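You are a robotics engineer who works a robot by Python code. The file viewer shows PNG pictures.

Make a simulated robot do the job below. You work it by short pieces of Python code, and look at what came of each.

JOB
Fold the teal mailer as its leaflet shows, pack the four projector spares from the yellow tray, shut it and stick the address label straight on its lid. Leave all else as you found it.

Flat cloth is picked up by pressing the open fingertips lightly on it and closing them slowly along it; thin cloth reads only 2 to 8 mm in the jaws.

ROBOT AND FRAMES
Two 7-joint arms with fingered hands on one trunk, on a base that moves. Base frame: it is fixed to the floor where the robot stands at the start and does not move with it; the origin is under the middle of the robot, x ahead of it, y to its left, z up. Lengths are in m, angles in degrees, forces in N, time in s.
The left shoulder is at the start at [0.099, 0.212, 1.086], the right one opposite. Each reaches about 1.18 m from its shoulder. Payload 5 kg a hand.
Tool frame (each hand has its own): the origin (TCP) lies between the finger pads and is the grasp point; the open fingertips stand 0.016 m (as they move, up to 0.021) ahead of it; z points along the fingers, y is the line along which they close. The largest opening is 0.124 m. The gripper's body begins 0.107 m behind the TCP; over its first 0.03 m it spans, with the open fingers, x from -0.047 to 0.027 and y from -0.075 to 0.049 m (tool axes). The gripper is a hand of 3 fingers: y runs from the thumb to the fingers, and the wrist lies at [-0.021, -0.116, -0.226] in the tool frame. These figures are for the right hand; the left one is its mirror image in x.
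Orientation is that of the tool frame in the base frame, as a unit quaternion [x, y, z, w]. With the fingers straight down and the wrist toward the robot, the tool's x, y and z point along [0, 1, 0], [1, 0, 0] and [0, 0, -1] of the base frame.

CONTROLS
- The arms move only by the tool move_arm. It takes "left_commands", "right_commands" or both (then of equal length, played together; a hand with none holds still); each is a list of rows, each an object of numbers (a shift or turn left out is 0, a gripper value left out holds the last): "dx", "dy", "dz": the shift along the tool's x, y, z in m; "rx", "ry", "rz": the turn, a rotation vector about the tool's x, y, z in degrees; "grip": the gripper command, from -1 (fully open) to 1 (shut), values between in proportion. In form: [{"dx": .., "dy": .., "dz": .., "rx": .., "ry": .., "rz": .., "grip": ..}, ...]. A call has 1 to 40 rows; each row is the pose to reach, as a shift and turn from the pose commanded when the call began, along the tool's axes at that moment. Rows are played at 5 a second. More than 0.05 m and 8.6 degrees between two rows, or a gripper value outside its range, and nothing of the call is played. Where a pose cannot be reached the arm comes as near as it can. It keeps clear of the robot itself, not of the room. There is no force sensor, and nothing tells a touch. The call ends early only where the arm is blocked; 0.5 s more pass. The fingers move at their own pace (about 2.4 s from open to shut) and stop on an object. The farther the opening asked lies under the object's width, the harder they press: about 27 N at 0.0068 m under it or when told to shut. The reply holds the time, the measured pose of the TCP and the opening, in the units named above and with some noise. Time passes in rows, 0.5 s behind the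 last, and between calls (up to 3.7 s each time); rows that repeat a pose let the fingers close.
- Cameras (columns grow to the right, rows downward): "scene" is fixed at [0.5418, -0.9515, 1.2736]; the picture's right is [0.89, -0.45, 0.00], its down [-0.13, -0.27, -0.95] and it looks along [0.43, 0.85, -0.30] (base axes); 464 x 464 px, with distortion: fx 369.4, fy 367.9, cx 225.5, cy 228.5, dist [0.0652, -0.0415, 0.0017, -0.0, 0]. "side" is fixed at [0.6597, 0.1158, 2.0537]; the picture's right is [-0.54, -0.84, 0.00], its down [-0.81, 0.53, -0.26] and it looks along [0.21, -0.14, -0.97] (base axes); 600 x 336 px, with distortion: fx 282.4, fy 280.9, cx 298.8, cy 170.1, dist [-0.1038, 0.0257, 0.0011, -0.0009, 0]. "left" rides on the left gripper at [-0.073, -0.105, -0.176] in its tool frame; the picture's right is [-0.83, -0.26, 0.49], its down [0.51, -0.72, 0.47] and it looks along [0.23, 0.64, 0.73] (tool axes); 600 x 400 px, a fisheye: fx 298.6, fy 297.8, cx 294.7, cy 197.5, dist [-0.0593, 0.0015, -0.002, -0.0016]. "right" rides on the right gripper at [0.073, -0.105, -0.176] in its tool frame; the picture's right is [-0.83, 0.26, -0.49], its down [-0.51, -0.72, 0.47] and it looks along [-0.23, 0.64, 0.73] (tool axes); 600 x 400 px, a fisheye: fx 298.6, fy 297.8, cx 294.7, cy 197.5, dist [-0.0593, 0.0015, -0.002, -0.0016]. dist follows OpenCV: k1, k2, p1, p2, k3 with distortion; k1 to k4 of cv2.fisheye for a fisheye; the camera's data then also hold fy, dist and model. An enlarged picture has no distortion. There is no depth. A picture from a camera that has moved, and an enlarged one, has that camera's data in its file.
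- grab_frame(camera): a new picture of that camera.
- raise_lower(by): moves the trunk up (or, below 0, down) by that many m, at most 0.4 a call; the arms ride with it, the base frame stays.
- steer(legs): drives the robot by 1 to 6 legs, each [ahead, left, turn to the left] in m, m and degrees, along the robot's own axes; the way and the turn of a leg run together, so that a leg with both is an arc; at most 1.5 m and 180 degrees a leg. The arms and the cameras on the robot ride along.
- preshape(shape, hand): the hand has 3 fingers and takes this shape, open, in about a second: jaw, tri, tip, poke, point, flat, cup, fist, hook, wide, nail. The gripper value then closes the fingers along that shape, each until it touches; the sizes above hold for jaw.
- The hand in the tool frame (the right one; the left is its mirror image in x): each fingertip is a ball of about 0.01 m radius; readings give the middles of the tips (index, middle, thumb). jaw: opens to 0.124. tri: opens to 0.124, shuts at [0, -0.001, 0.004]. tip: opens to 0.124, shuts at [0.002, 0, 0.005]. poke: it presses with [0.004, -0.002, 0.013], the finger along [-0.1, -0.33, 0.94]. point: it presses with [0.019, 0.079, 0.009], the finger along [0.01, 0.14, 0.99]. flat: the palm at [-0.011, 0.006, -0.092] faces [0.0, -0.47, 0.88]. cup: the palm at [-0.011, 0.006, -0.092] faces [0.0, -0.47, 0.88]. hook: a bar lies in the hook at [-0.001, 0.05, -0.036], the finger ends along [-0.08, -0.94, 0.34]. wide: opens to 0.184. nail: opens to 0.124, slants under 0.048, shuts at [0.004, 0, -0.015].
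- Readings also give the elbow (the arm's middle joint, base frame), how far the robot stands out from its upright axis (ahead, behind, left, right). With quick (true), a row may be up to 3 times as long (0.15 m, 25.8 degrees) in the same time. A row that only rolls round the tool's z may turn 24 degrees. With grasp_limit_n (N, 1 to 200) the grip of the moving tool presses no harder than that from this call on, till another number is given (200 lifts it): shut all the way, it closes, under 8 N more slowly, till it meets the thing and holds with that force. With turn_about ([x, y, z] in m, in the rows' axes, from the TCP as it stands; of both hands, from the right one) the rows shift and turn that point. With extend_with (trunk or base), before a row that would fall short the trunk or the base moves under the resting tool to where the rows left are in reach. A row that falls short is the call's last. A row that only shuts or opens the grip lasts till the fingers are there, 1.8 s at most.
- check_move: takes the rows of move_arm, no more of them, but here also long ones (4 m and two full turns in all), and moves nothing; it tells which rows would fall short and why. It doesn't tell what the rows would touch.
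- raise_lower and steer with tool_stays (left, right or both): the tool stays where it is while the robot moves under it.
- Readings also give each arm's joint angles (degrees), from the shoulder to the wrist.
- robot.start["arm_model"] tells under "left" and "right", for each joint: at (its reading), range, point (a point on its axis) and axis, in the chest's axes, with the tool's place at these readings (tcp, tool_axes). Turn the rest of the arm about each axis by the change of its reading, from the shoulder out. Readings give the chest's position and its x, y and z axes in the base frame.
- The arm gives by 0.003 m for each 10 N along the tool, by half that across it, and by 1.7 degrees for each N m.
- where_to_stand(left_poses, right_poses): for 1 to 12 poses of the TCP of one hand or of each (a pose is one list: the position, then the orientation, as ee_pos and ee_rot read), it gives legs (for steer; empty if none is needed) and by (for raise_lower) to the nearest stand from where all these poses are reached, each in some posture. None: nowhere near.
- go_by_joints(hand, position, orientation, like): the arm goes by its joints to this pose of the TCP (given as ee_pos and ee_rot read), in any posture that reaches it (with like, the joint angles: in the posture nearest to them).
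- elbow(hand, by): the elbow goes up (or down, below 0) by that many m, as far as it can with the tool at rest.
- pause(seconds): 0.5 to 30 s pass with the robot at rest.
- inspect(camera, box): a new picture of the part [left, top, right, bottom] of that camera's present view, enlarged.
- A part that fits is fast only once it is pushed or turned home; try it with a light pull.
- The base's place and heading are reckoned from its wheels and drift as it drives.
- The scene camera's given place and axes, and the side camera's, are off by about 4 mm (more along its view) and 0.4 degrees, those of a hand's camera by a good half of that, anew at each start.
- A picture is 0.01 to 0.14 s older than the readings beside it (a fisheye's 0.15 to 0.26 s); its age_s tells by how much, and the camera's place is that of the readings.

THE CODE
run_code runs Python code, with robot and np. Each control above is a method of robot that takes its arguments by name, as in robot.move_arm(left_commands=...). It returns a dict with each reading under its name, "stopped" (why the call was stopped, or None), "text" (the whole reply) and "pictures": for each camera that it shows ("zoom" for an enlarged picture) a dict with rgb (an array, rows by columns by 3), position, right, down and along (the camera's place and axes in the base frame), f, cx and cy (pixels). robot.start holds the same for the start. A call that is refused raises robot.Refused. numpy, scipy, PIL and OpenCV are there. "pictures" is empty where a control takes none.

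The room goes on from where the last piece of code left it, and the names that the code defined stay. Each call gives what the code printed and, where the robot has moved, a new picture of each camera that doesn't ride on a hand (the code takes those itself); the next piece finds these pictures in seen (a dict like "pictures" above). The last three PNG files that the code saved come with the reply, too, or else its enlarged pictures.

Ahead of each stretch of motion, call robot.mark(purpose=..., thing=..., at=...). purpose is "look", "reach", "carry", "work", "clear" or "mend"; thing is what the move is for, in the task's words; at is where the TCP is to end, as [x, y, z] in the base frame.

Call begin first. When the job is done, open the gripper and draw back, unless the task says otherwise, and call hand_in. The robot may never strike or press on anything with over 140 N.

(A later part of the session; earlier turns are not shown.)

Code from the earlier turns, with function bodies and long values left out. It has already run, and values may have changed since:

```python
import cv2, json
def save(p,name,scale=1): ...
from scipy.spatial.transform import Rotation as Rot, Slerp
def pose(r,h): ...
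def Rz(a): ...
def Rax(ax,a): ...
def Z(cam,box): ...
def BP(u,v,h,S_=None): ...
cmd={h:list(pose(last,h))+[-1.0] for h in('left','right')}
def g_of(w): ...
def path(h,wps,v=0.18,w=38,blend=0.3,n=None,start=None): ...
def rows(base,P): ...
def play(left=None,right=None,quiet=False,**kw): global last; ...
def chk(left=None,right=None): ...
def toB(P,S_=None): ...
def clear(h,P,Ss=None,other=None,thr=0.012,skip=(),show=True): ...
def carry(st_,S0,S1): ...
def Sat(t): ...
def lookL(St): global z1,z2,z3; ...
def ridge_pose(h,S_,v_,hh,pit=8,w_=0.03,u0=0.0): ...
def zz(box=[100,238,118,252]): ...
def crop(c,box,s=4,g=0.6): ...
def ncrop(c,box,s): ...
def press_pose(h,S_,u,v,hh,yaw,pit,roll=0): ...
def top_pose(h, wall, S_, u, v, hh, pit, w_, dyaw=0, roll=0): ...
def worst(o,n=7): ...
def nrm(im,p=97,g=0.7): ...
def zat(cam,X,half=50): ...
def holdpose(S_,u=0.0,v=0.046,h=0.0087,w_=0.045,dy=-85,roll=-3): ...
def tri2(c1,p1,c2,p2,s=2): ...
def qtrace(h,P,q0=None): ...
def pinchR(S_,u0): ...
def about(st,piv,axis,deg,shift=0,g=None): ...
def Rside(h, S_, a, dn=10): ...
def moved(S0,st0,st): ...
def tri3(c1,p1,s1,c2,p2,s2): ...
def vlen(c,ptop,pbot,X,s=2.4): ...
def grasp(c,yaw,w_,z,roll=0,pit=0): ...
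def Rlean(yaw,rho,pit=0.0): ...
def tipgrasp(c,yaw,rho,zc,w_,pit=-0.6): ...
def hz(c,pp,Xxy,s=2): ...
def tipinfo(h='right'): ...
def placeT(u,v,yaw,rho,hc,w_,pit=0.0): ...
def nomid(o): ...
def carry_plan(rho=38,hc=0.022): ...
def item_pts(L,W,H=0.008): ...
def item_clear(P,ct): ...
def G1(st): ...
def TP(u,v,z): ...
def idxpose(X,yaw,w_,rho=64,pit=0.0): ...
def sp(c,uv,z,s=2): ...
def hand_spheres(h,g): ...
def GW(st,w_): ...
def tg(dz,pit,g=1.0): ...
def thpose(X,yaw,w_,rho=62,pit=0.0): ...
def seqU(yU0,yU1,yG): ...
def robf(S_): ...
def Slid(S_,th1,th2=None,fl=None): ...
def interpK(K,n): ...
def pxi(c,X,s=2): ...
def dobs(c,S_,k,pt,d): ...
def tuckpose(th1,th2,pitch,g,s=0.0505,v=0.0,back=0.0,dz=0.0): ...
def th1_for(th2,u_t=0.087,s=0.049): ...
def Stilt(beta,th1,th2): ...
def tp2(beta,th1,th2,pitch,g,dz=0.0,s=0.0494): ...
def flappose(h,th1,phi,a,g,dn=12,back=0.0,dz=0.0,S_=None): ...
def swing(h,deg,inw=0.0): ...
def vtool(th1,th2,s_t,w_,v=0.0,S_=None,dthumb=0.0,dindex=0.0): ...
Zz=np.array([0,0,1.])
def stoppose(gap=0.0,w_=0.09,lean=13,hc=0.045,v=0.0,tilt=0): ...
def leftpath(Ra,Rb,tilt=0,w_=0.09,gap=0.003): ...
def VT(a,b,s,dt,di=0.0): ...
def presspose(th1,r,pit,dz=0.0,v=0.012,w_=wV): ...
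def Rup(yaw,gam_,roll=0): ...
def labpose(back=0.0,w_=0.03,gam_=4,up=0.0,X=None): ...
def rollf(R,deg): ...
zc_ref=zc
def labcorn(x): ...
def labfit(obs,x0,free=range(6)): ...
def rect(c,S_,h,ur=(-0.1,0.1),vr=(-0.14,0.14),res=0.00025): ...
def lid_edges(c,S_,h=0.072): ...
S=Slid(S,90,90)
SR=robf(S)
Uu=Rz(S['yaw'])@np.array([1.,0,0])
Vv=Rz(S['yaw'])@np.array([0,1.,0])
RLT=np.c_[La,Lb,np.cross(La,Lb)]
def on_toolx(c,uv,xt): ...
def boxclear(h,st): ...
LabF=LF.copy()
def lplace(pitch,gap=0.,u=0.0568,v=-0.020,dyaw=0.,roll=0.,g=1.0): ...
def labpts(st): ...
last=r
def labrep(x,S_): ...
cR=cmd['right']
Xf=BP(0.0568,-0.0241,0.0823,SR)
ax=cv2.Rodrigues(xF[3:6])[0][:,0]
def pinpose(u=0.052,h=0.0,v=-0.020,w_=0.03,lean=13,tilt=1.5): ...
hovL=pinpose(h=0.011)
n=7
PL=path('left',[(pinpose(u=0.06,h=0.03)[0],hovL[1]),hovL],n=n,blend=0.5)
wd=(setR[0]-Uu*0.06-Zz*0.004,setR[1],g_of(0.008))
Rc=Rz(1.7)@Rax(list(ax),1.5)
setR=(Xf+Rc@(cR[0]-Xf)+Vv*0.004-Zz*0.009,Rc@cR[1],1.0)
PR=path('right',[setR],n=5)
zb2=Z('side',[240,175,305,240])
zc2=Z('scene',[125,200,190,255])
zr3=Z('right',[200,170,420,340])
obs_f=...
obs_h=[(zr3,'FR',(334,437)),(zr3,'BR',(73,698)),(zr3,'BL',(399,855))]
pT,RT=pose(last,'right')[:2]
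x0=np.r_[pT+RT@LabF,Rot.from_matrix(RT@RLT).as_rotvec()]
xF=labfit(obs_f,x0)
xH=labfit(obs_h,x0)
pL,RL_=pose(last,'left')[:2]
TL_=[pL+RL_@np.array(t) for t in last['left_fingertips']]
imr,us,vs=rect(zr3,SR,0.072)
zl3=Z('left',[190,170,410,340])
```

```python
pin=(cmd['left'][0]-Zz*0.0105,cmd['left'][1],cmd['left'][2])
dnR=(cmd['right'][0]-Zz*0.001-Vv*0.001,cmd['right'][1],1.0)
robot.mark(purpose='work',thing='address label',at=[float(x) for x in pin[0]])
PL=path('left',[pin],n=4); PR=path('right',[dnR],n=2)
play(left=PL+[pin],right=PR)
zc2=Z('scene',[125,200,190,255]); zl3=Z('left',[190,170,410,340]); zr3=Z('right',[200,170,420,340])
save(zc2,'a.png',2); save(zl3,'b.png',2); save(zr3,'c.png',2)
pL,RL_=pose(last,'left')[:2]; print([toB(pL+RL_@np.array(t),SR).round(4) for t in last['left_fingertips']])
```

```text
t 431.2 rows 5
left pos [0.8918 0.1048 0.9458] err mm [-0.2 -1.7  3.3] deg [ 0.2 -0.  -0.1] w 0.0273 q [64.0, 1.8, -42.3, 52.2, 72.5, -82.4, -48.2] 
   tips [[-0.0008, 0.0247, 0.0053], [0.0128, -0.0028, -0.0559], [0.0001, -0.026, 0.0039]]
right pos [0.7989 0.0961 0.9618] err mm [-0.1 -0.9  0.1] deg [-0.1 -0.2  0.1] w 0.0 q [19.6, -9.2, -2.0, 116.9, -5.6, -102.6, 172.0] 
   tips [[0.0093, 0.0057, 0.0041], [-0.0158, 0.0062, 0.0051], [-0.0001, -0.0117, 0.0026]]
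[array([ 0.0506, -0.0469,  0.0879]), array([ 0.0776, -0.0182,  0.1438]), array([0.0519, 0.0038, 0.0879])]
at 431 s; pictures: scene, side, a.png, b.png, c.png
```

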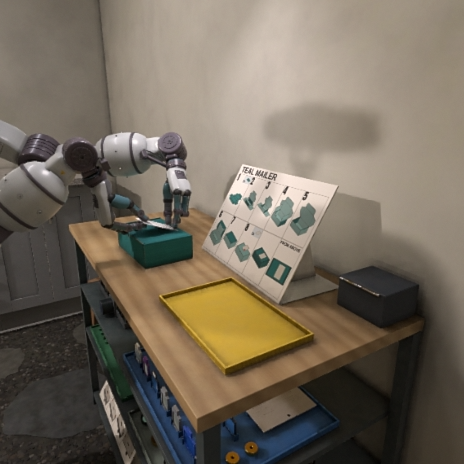

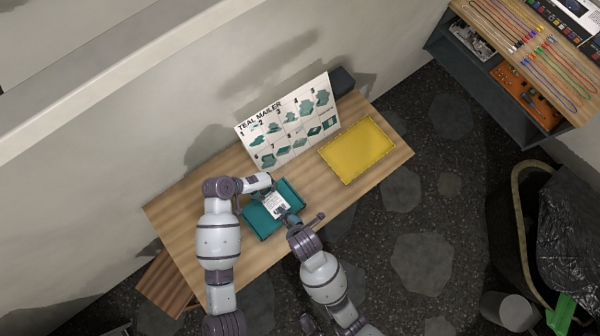

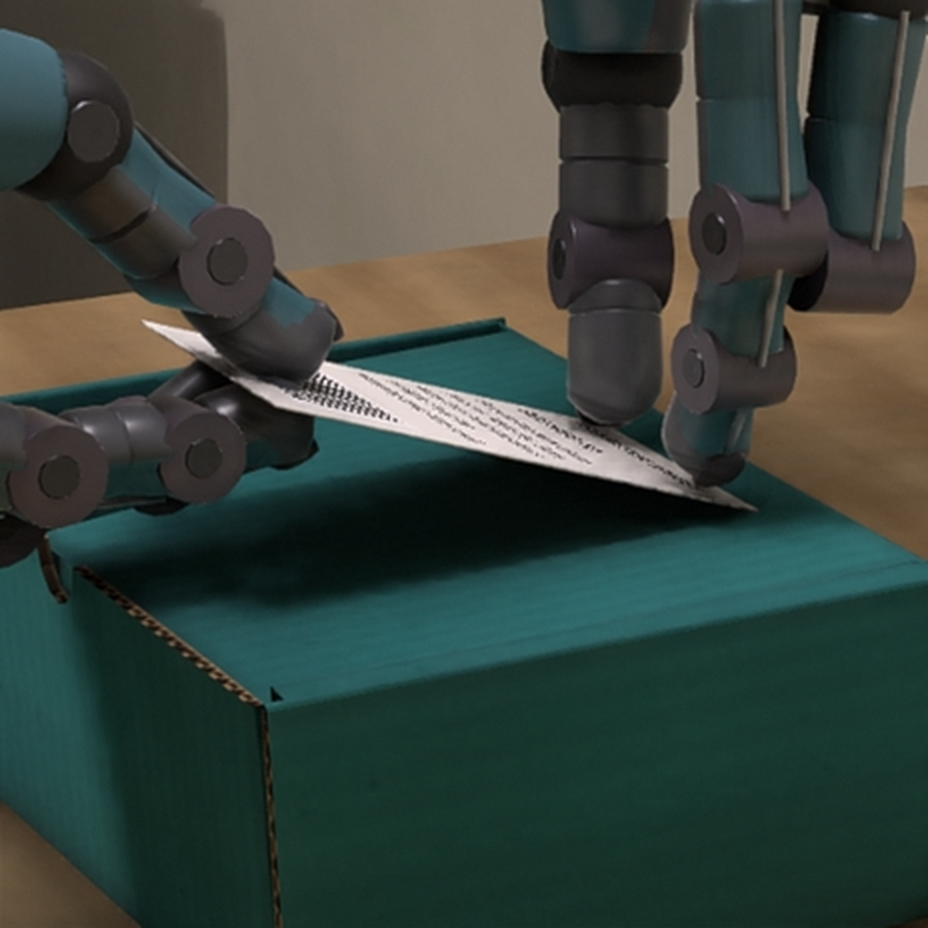

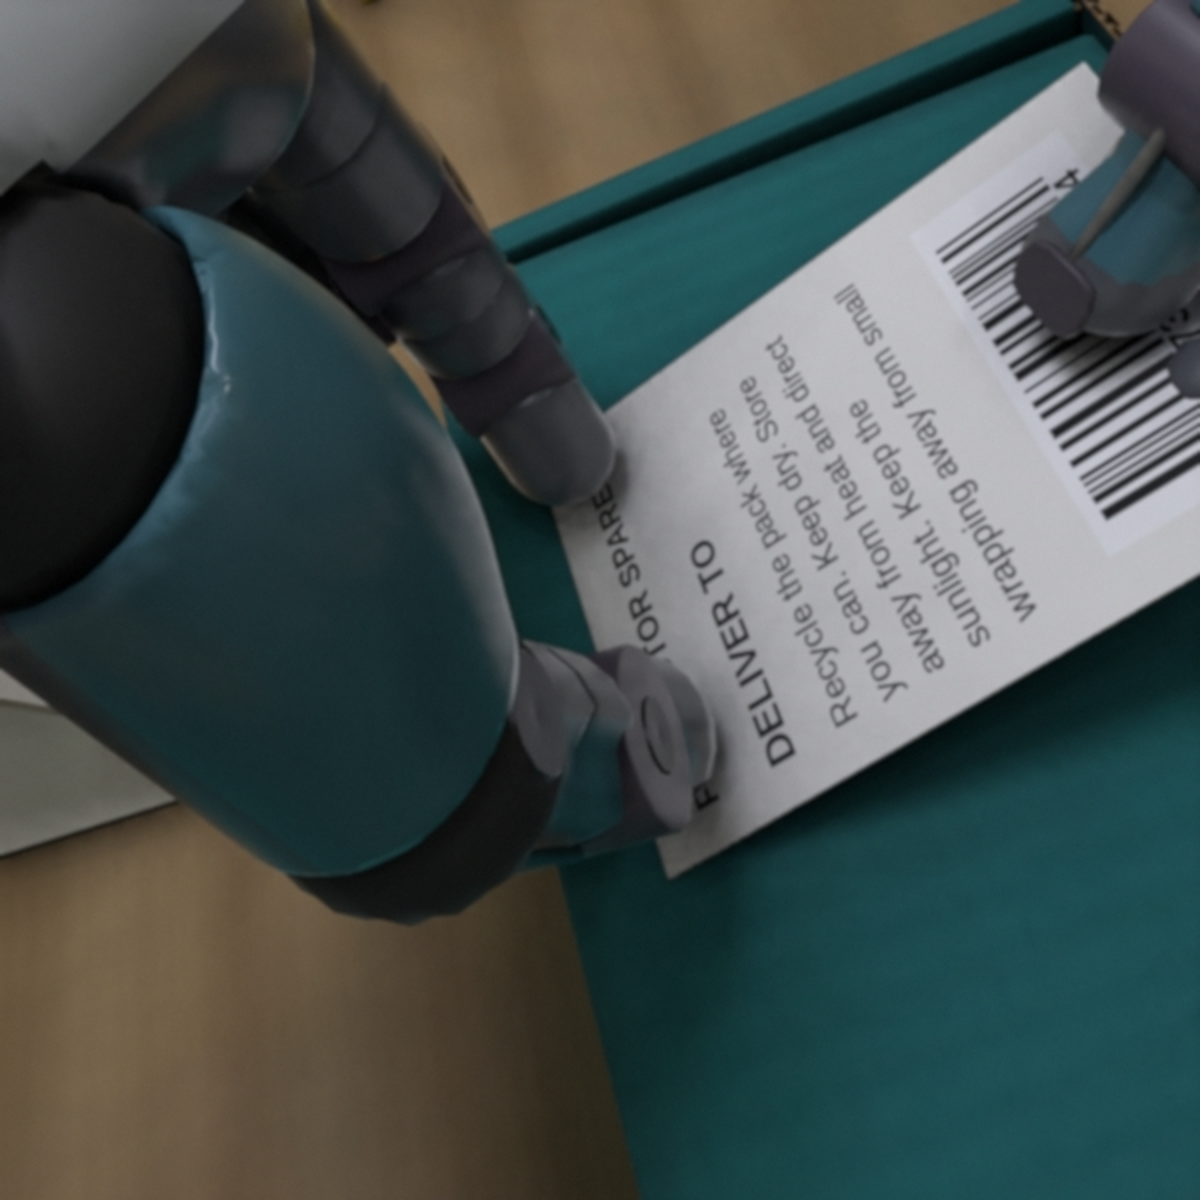

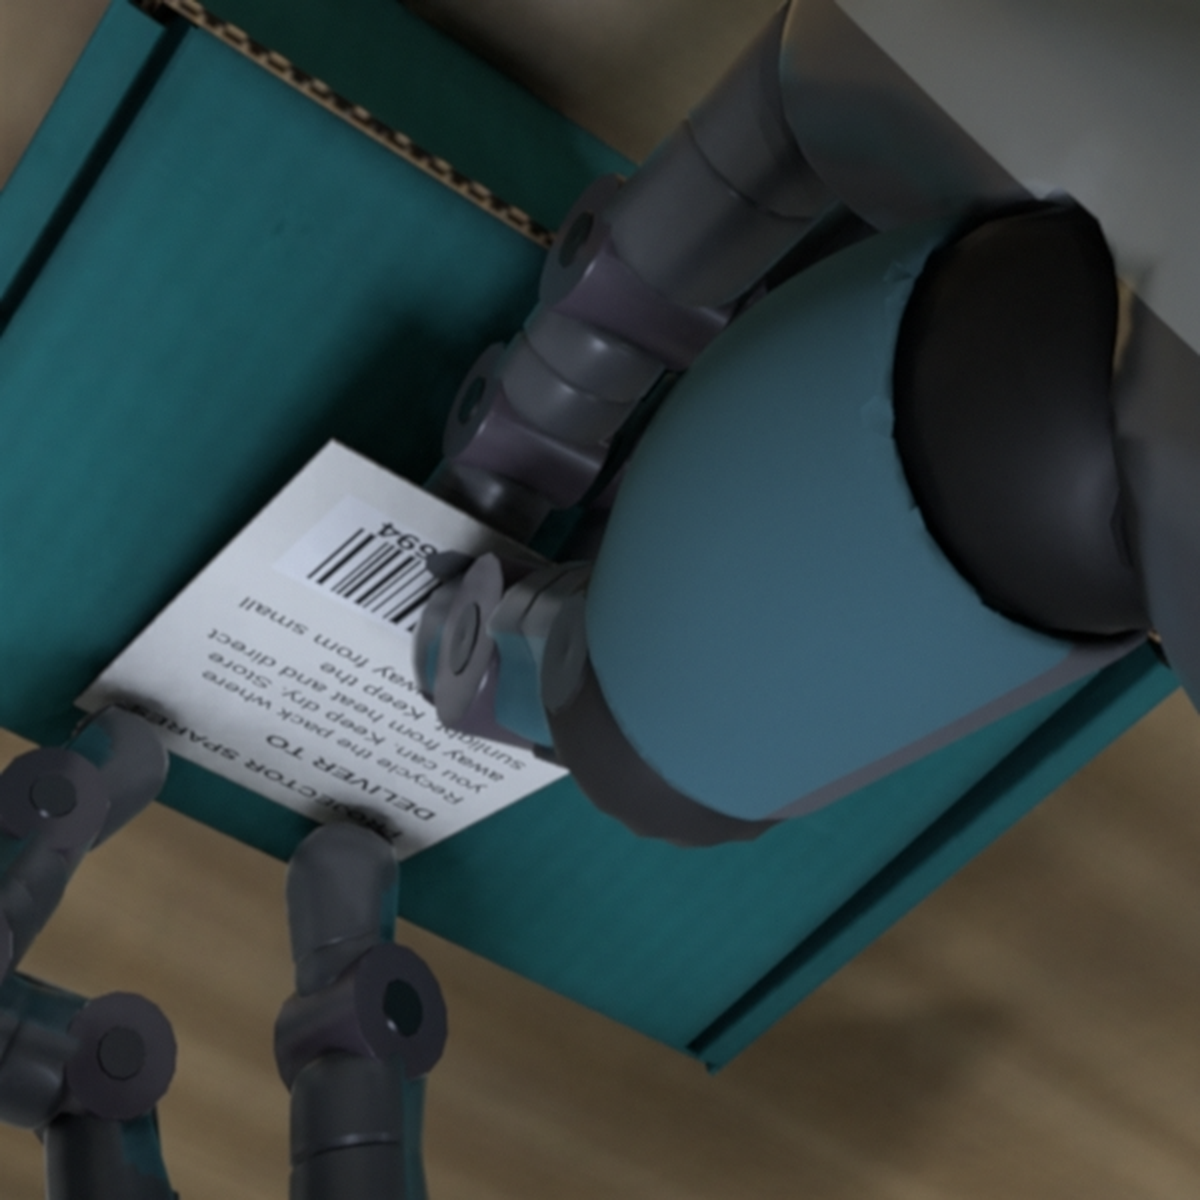

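```python
pin=(cmd['left'][0]-Zz*0.002,cmd['left'][1],cmd['left'][2])
opR=(cmd['right'][0],cmd['right'][1],g_of(0.008))
play(left=[pin]*4,right=[tuple(cmd['right']),opR,opR,opR])
zc2=Z('scene',[125,200,190,255]); zl3=Z('left',[190,170,410,340]); zr3=Z('right',[200,170,420,340])
save(zc2,'a.png',2); save(zl3,'b.png',2); save(zr3,'c.png',2)
pL,RL_=pose(last,'left')[:2]; print([toB(pL+RL_@np.array(t),SR).round(4) for t in last['left_fingertips']])
```

```text
t 433.3 rows 4
left pos [0.8925 0.1054 0.9449] err mm [ 0.5 -1.1  4.4] deg [-0.1 -0.2 -0. ] w 0.0314 q [63.9, 1.8, -42.2, 52.2, 72.6, -82.2, -48.6] 
   tips [[-0.0012, 0.0235, 0.0046], [0.0128, -0.0028, -0.0559], [0.0001, -0.026, 0.0024]]
right pos [0.7988 0.0961 0.9621] err mm [-0.2 -0.9  0.4] deg [-0.1 -0.2  0.1] w 0.0058 q [19.7, -9.3, -2.0, 116.9, -5.6, -102.7, 172.0] 
   tips [[0.0088, 0.011, 0.0046], [-0.0161, 0.0107, 0.0048], [-0.0002, -0.0124, 0.0031]]
[array([ 0.0512, -0.0452,  0.0878]), array([ 0.0783, -0.0174,  0.143 ]), array([0.053 , 0.0043, 0.0883])]
at 433 s; pictures: scene, side, a.png, b.png, c.png
```

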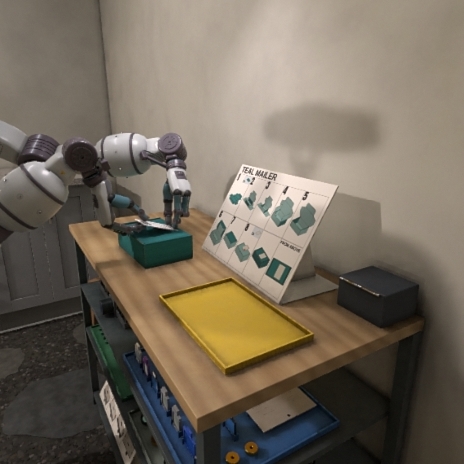

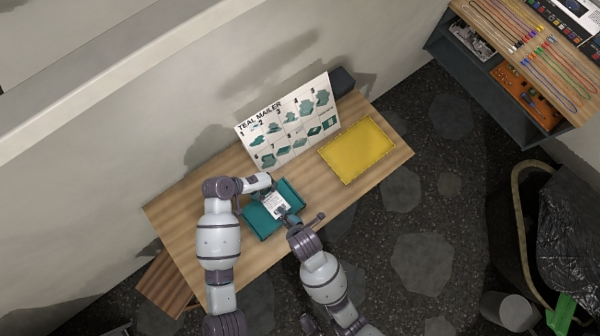

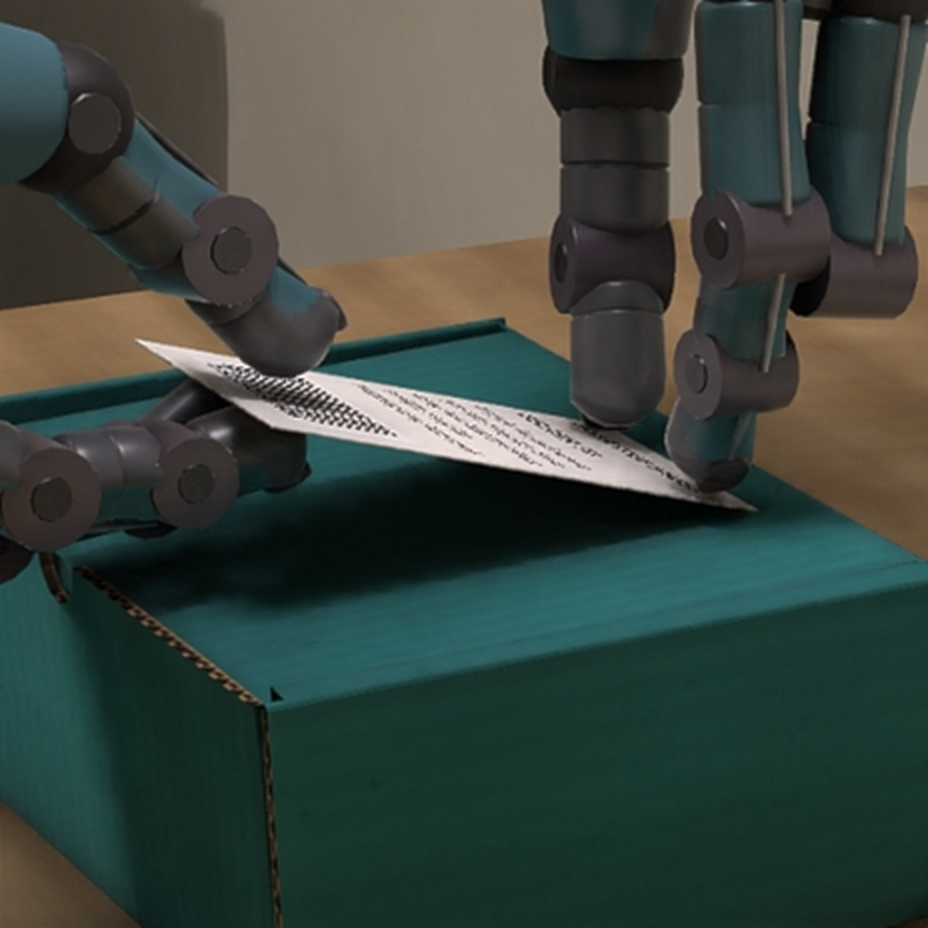

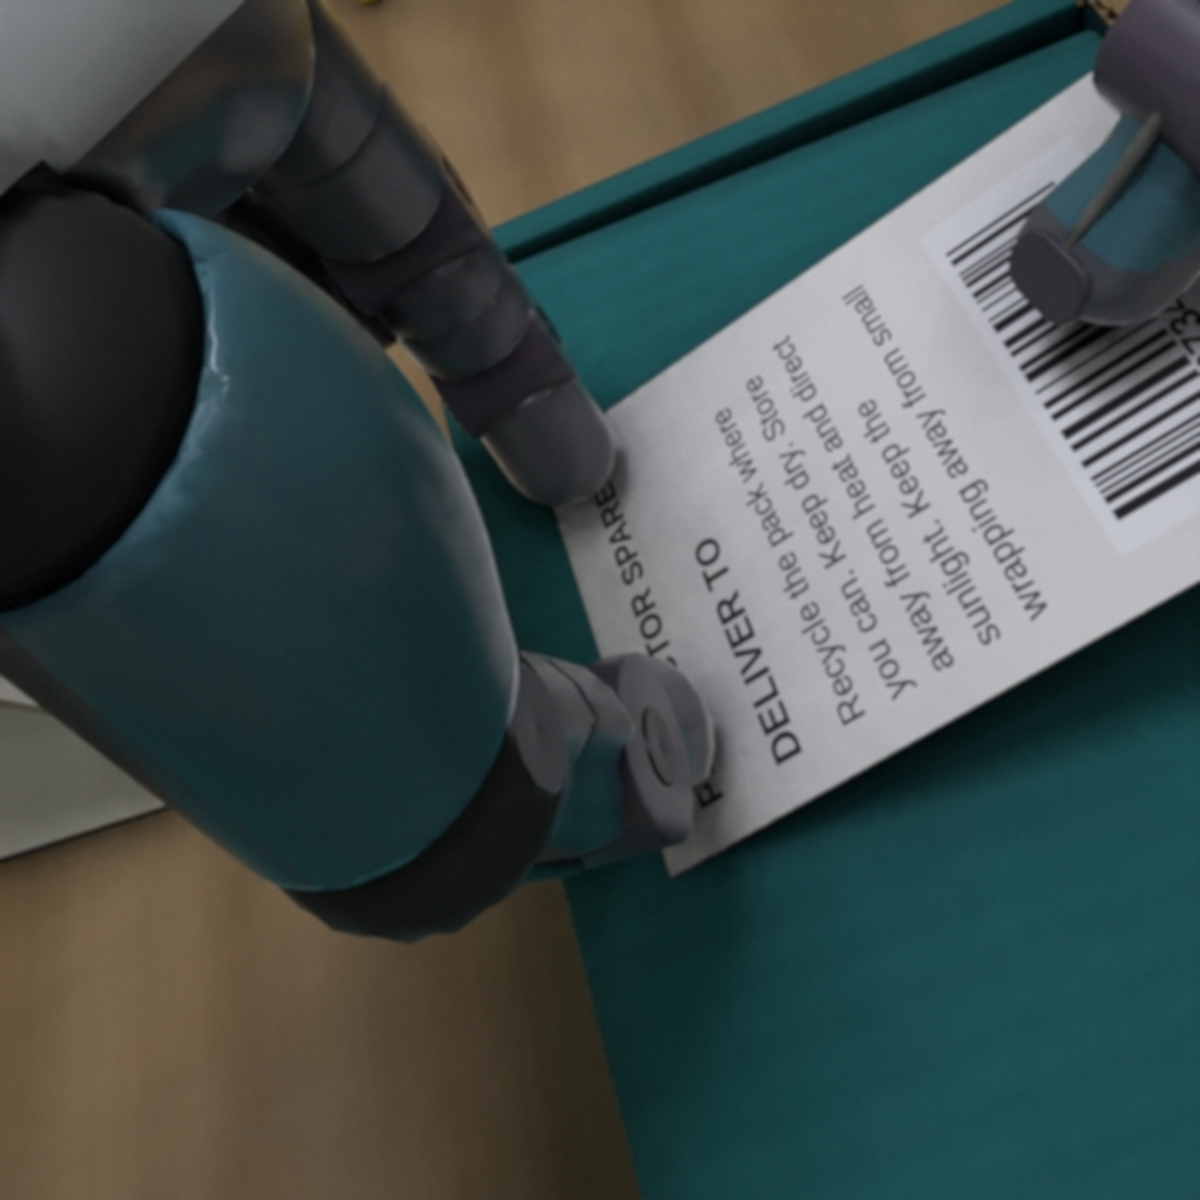

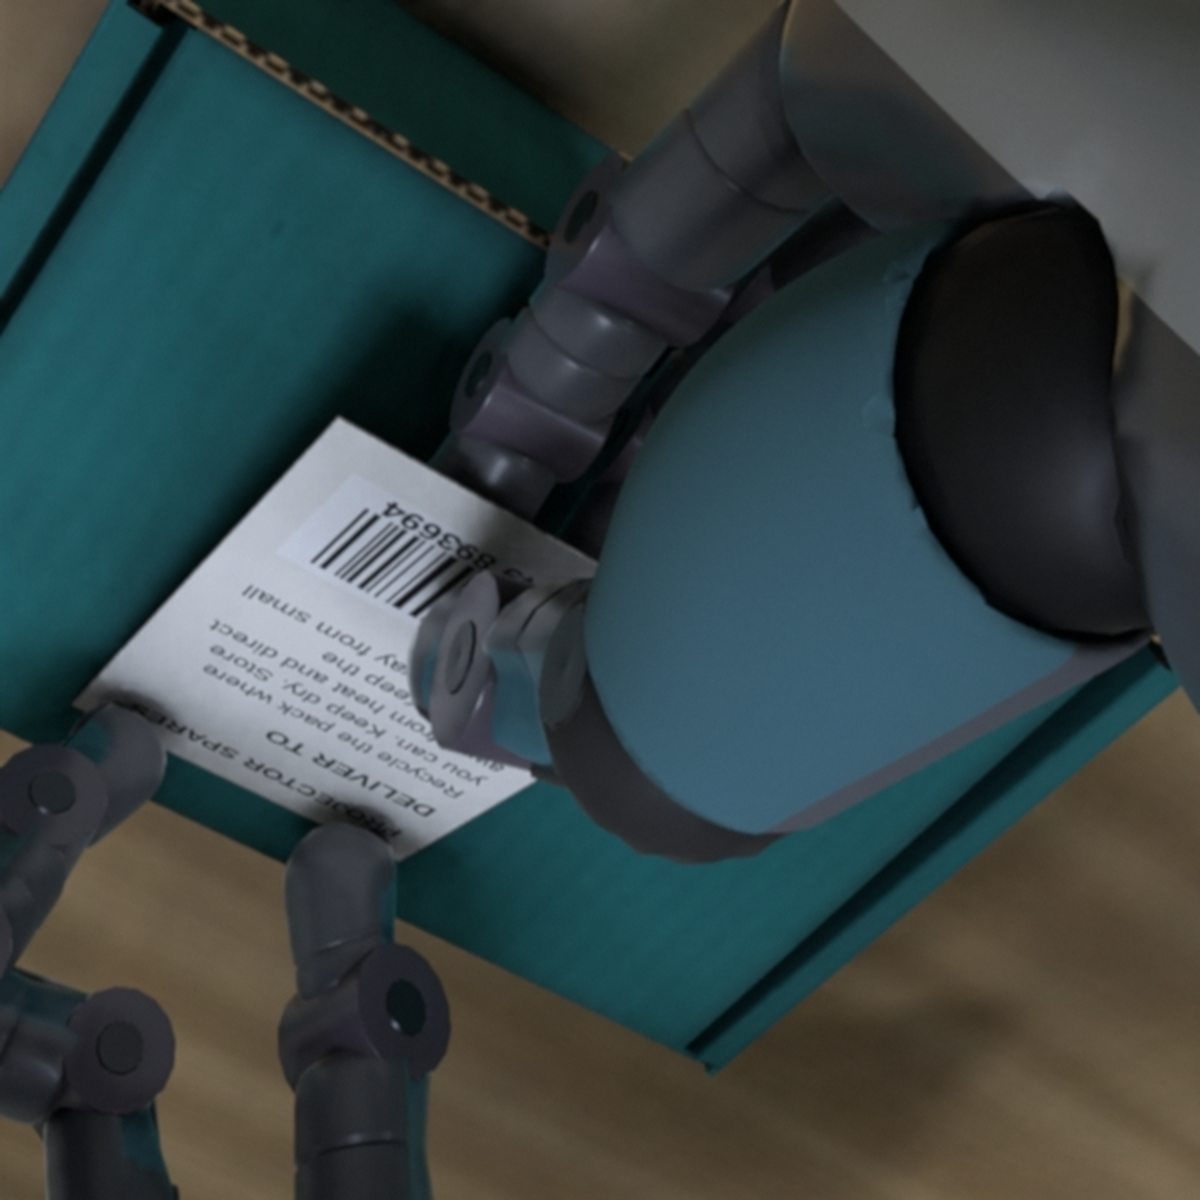

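```python
cR=cmd['right']
PR=[(cR[0]-Uu*a-Zz*b,cR[1],cR[2]) for a,b in ((0.003,0),(0.008,0),(0.014,0.001),(0.020,0.002),(0.026,0.003),(0.032,0.004),(0.039,0.004),(0.049,0.003),(0.063,0.0),(0.078,-0.004),(0.088,-0.008),(0.092,-0.010))]
print([boxclear('right',s)[0] for s in PR])
res=robot.check_move(right_commands=rows(cmd['right'],PR))['text']; print(res)
if 'every row is in reach' in res and min(boxclear('right',s)[0] for s in PR)>0:
    robot.mark(purpose='clear',thing='address label',at=[float(x) for x in PR[-1][0]])
    play(right=PR)
    zc2=Z('scene',[125,200,190,255]); zl3=Z('left',[190,140,440,340]); zb2=Z('side',[240,175,305,240])
    save(zc2,'a.png',2); save(zl3,'b.png',2); save(zb2,'c.png',2)
    pL,RL_=pose(last,'left')[:2]; print((pL-cmd['left'][0]).round(4),[toB(pL+RL_@np.array(t),SR).round(4) for t in last['left_fingertips']])
```

```text
[np.float64(1.4), np.float64(1.6), np.float64(0.6), np.float64(0.8), np.float64(3.5), np.float64(5.8), np.float64(8.6), np.float64(14.0), np.float64(26.2), np.float64(41.0), np.float64(51.6), np.float64(56.1)]
every row is in reach
right fingertips at the last pose, as now bent (base frame): [[0.707, 0.079, 0.96], [0.705, 0.104, 0.96], [0.716, 0.088, 0.982]]
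t 436.3 rows 12
right pos [0.7074 0.0873 0.9697] err mm [-0.2  0.2 -2. ] deg [-0.  -0.1  0. ] w 0.0091 q [10.9, -8.4, -3.4, 129.9, -5.3, -106.8, 171.9] 
   tips [[0.0085, 0.0135, 0.004], [-0.0159, 0.0126, 0.0046], [0.0001, -0.0153, 0.0033]]
[ 0.0007 -0.0004  0.002 ] [array([ 0.0512, -0.0461,  0.0847]), array([ 0.0786, -0.0166,  0.1405]), array([0.0532, 0.005 , 0.0859])]
at 436 s; pictures: scene, side, a.png, b.png, c.png
```

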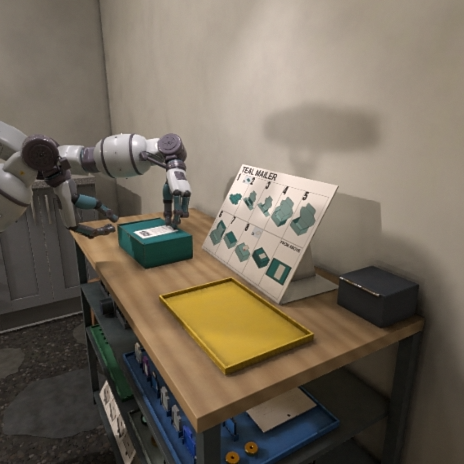

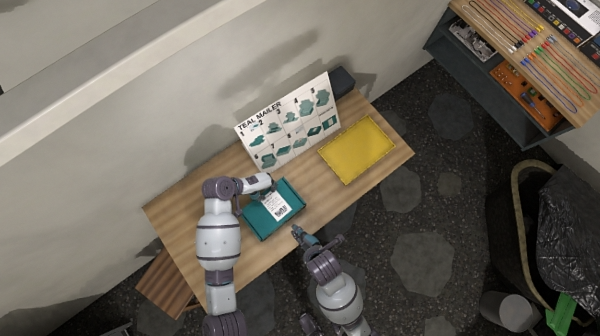

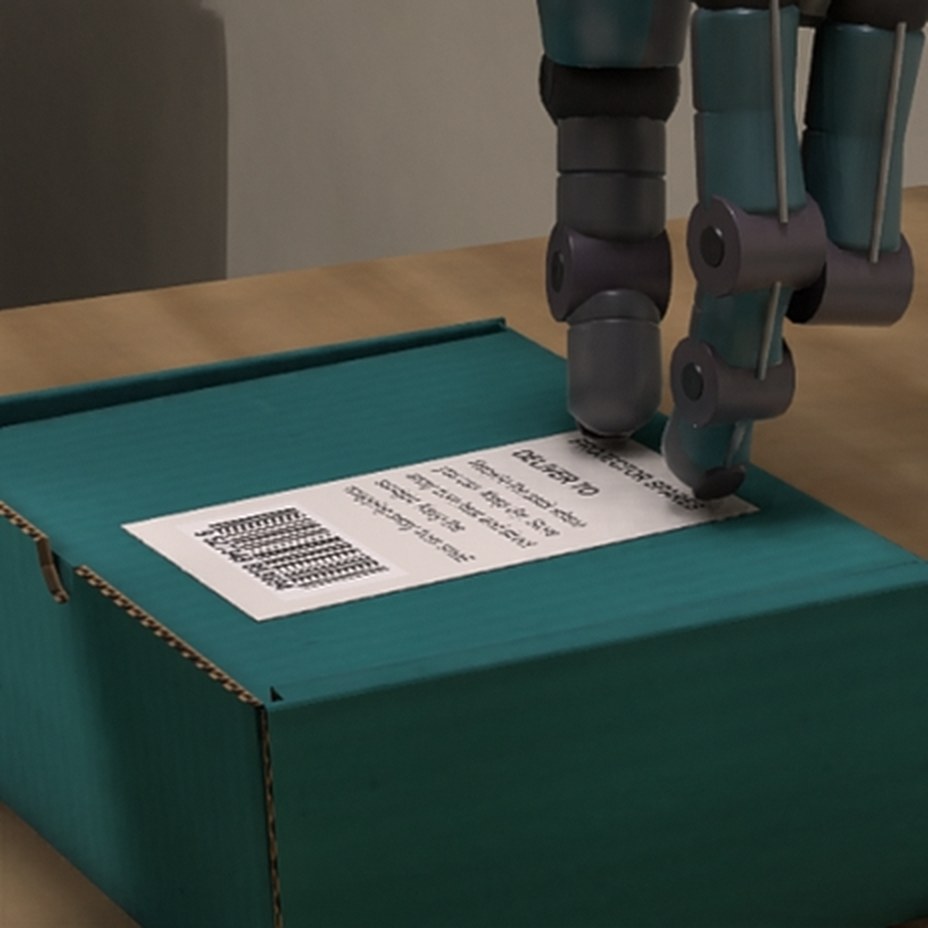

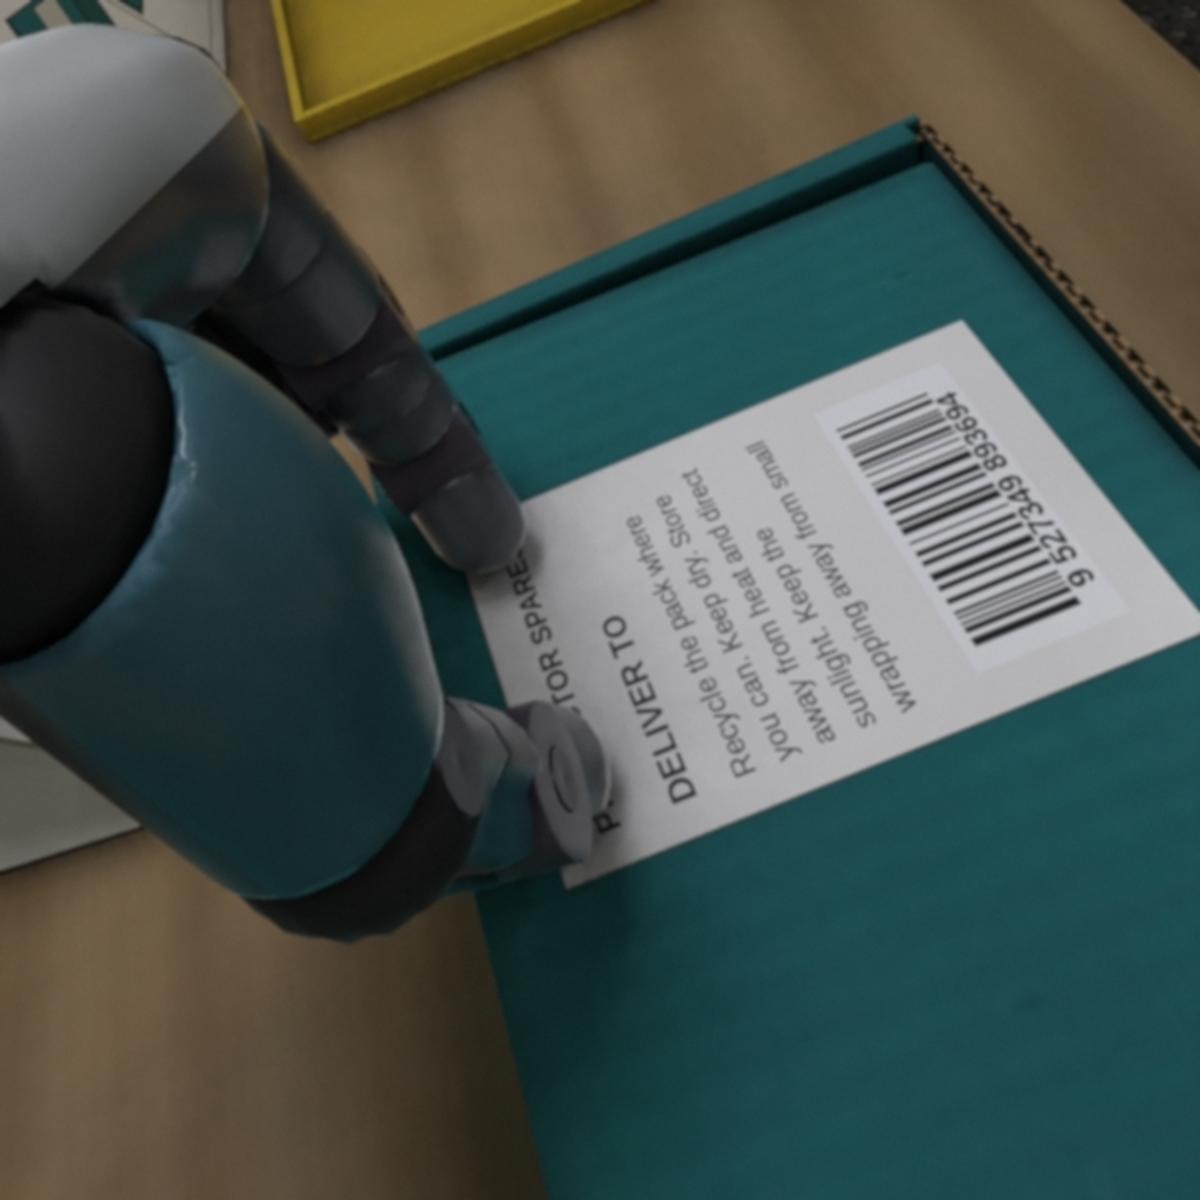

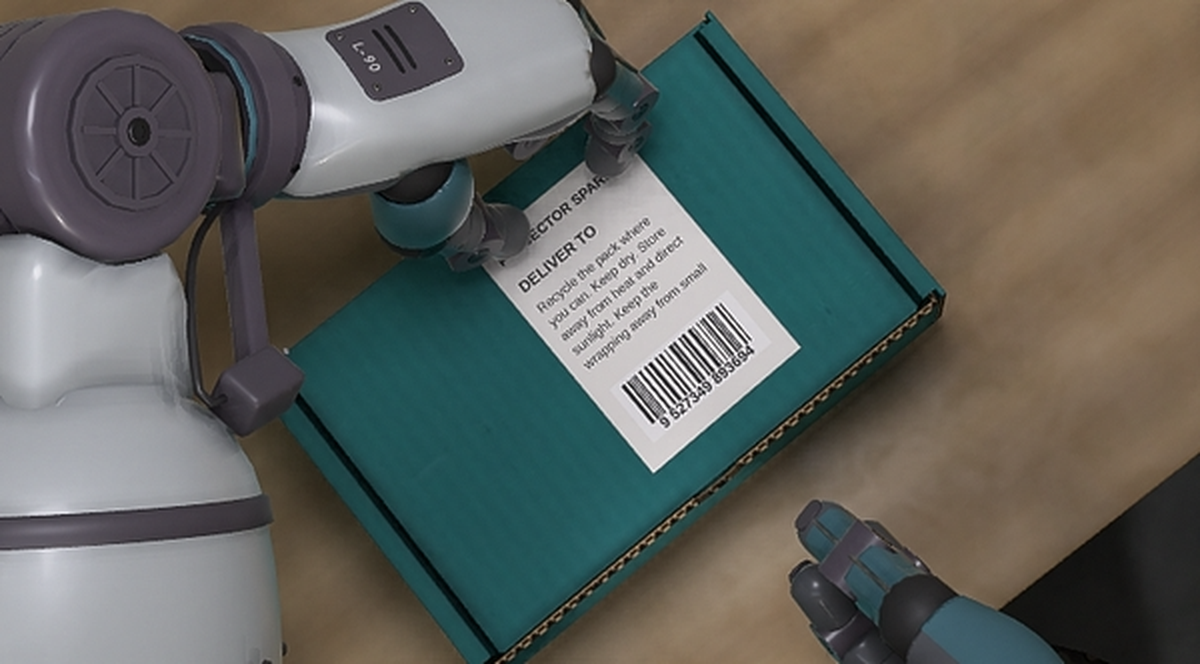

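```python
def label_edges(c,S_,h=0.071):
    im,us,vs=rect(c,S_,h); g=cv2.GaussianBlur(im[...,0].astype(float),(0,0),1.0); out={}
    for nm,v0,sg in (('left',0.018,1),('right',-0.058,-1)):
        pts=[]
        for u in np.arange(-0.05,0.035,0.003):
            i=np.argmin(abs(us-u)); m=abs(vs-v0)<0.007; d=np.gradient(g[i-3:i+4].mean(0))*sg; j=np.where(m)[0][np.argmax(d[m])]
            a,b,c_=d[j-1:j+2]; pts.append((u,vs[j]-0.00025*0.5*(a-c_)/(a-2*b+c_)))
        pts=np.array(pts); k=np.polyfit(pts[:,0],pts[:,1],1); out[nm]=(round(np.degrees(k[0]),2),round(k[1],4))
    pts=[]
    for v in np.arange(-0.052,0.013,0.003):
        j=np.argmin(abs(vs-v)); m=abs(us+0.057)<0.007; d=-np.gradient(g[:,j-3:j+4].mean(1)); i=np.where(m)[0][np.argmax(d[m])]; pts.append((v,us[i]))
    pts=np.array(pts); k=np.polyfit(pts[:,0],pts[:,1],1); out['near']=(round(-np.degrees(k[0]),2),round(k[1]-0.02*k[0],4))
    return out,im
o,im=label_edges(zb2,S); print(o); save(im,'a.png')
for nm,p1,p2 in (('FR',(801,349),(257,620)),('FL',(653,473),(121,525))):
    X_,e_=tri3(zb2,p1,2,zc2,p2,2); print(nm,toB(X_,S).round(4),round(e_,4))
save(zc_ref,'b.png',2); save(Z('scene',[100,185,195,275]),'c.png',2)
```

```text
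{'left': (np.float64(-0.09), np.float64(0.0179)), 'right': (np.float64(0.77), np.float64(-0.0578)), 'near': (np.float64(0.92), np.float64(-0.0565))}
FR [-0.0561 -0.0584  0.07  ] 0.0007
FL [-0.0569  0.0173  0.0699] 0.0001
at 436 s; pictures: a.png, b.png, c.png
```

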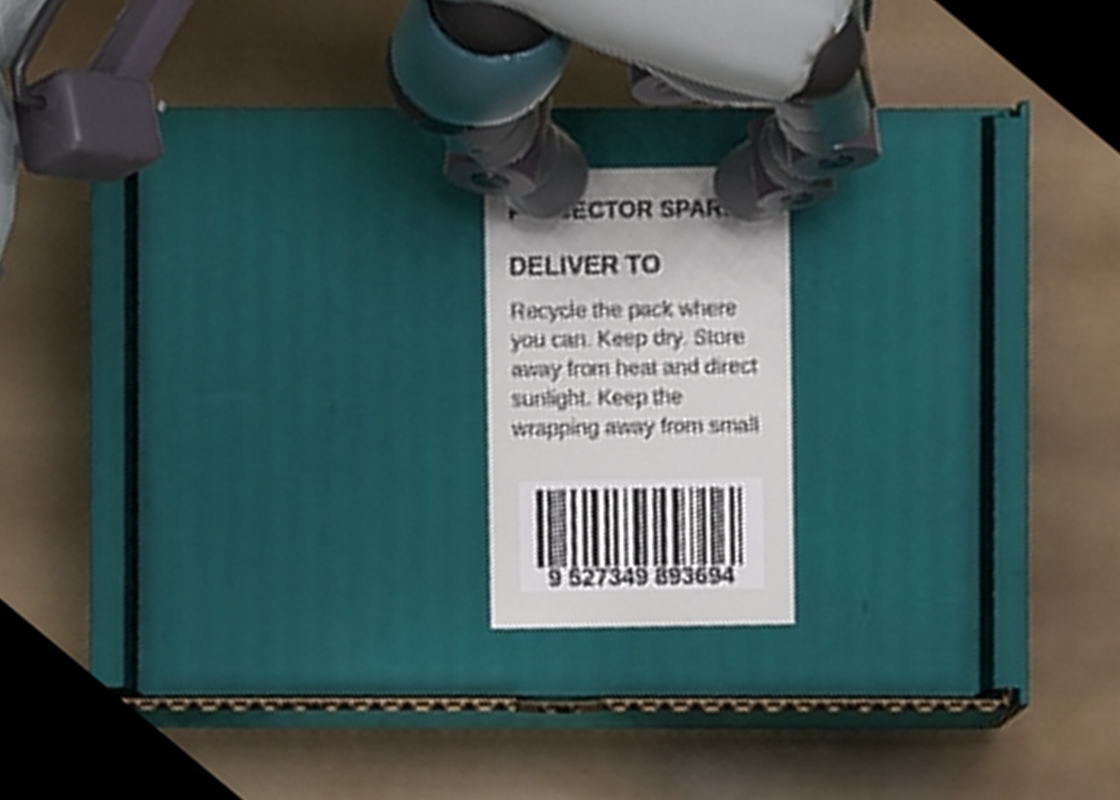

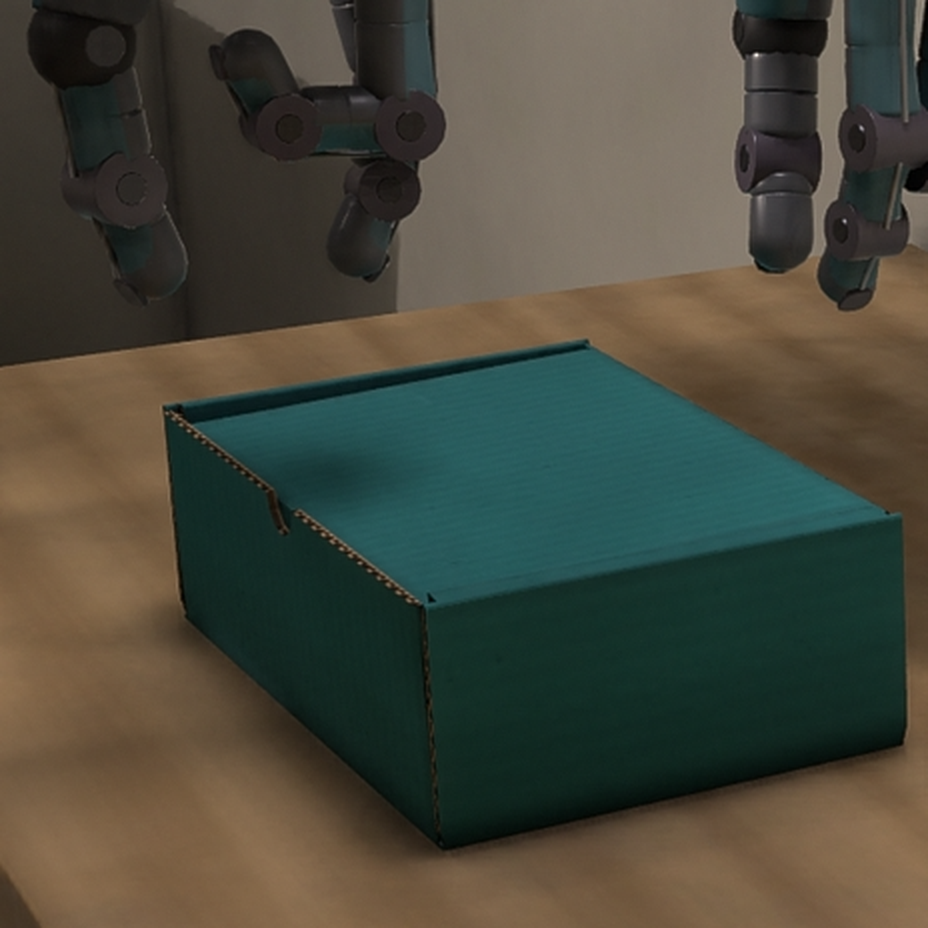

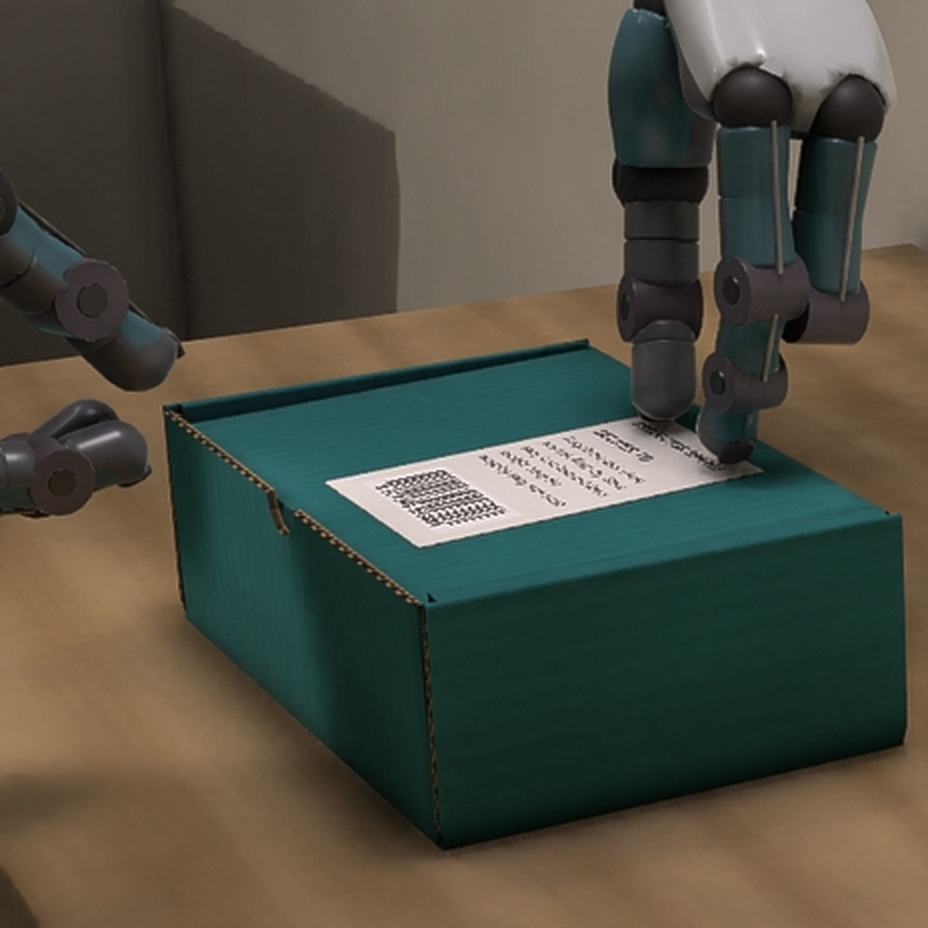

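```python
base_pin=(cmd['left'][0].copy(),cmd['left'][1].copy(),cmd['left'][2])
def lp(du,dz,g=None): return (base_pin[0]+Uu*du+Zz*dz,base_pin[1],base_pin[2] if g is None else g)
def tipsL():
    pL,RL_=pose(last,'left')[:2]; print('err',((pL-cmd['left'][0])*1000).round(1),[toB(pL+RL_@np.array(last['left_fingertips'][i]),SR).round(4) for i in (0,2)])
def hop(u0,u1,dz,g=None,up=0.011):
    return [lp(u0,0.004),lp(u0+(u1-u0)*0.15,up,g),lp(u0+(u1-u0)*0.6,up+0.001,g),lp(u1,up-0.002,g),lp(u1,0.003,g),lp(u1,dz/2,g),lp(u1,dz,g),lp(u1,dz,g)]
robot.mark(purpose='work',thing='address label',at=[float(x) for x in lp(-0.034,-0.004)[0]])
play(left=[lp(0,-0.002),lp(0,-0.003),lp(0,-0.003)],quiet=True); tipsL()
play(left=hop(0,-0.034,-0.004),quiet=True); tipsL()
zc2=Z('scene',[100,185,195,275]); zl3=Z('left',[190,140,440,340])
save(zc2,'a.png',2); save(zl3,'b.png',2)
```

```text
err [ 0.9 -0.1  5. ] [array([ 0.0514, -0.0458,  0.0846]), array([0.0528, 0.0049, 0.0845])]
err [ 0.1 -0.3  4.6] [array([ 0.0166, -0.0459,  0.0832]), array([0.0183, 0.0046, 0.0839])]
at 439 s; pictures: scene, side, a.png, b.png
```

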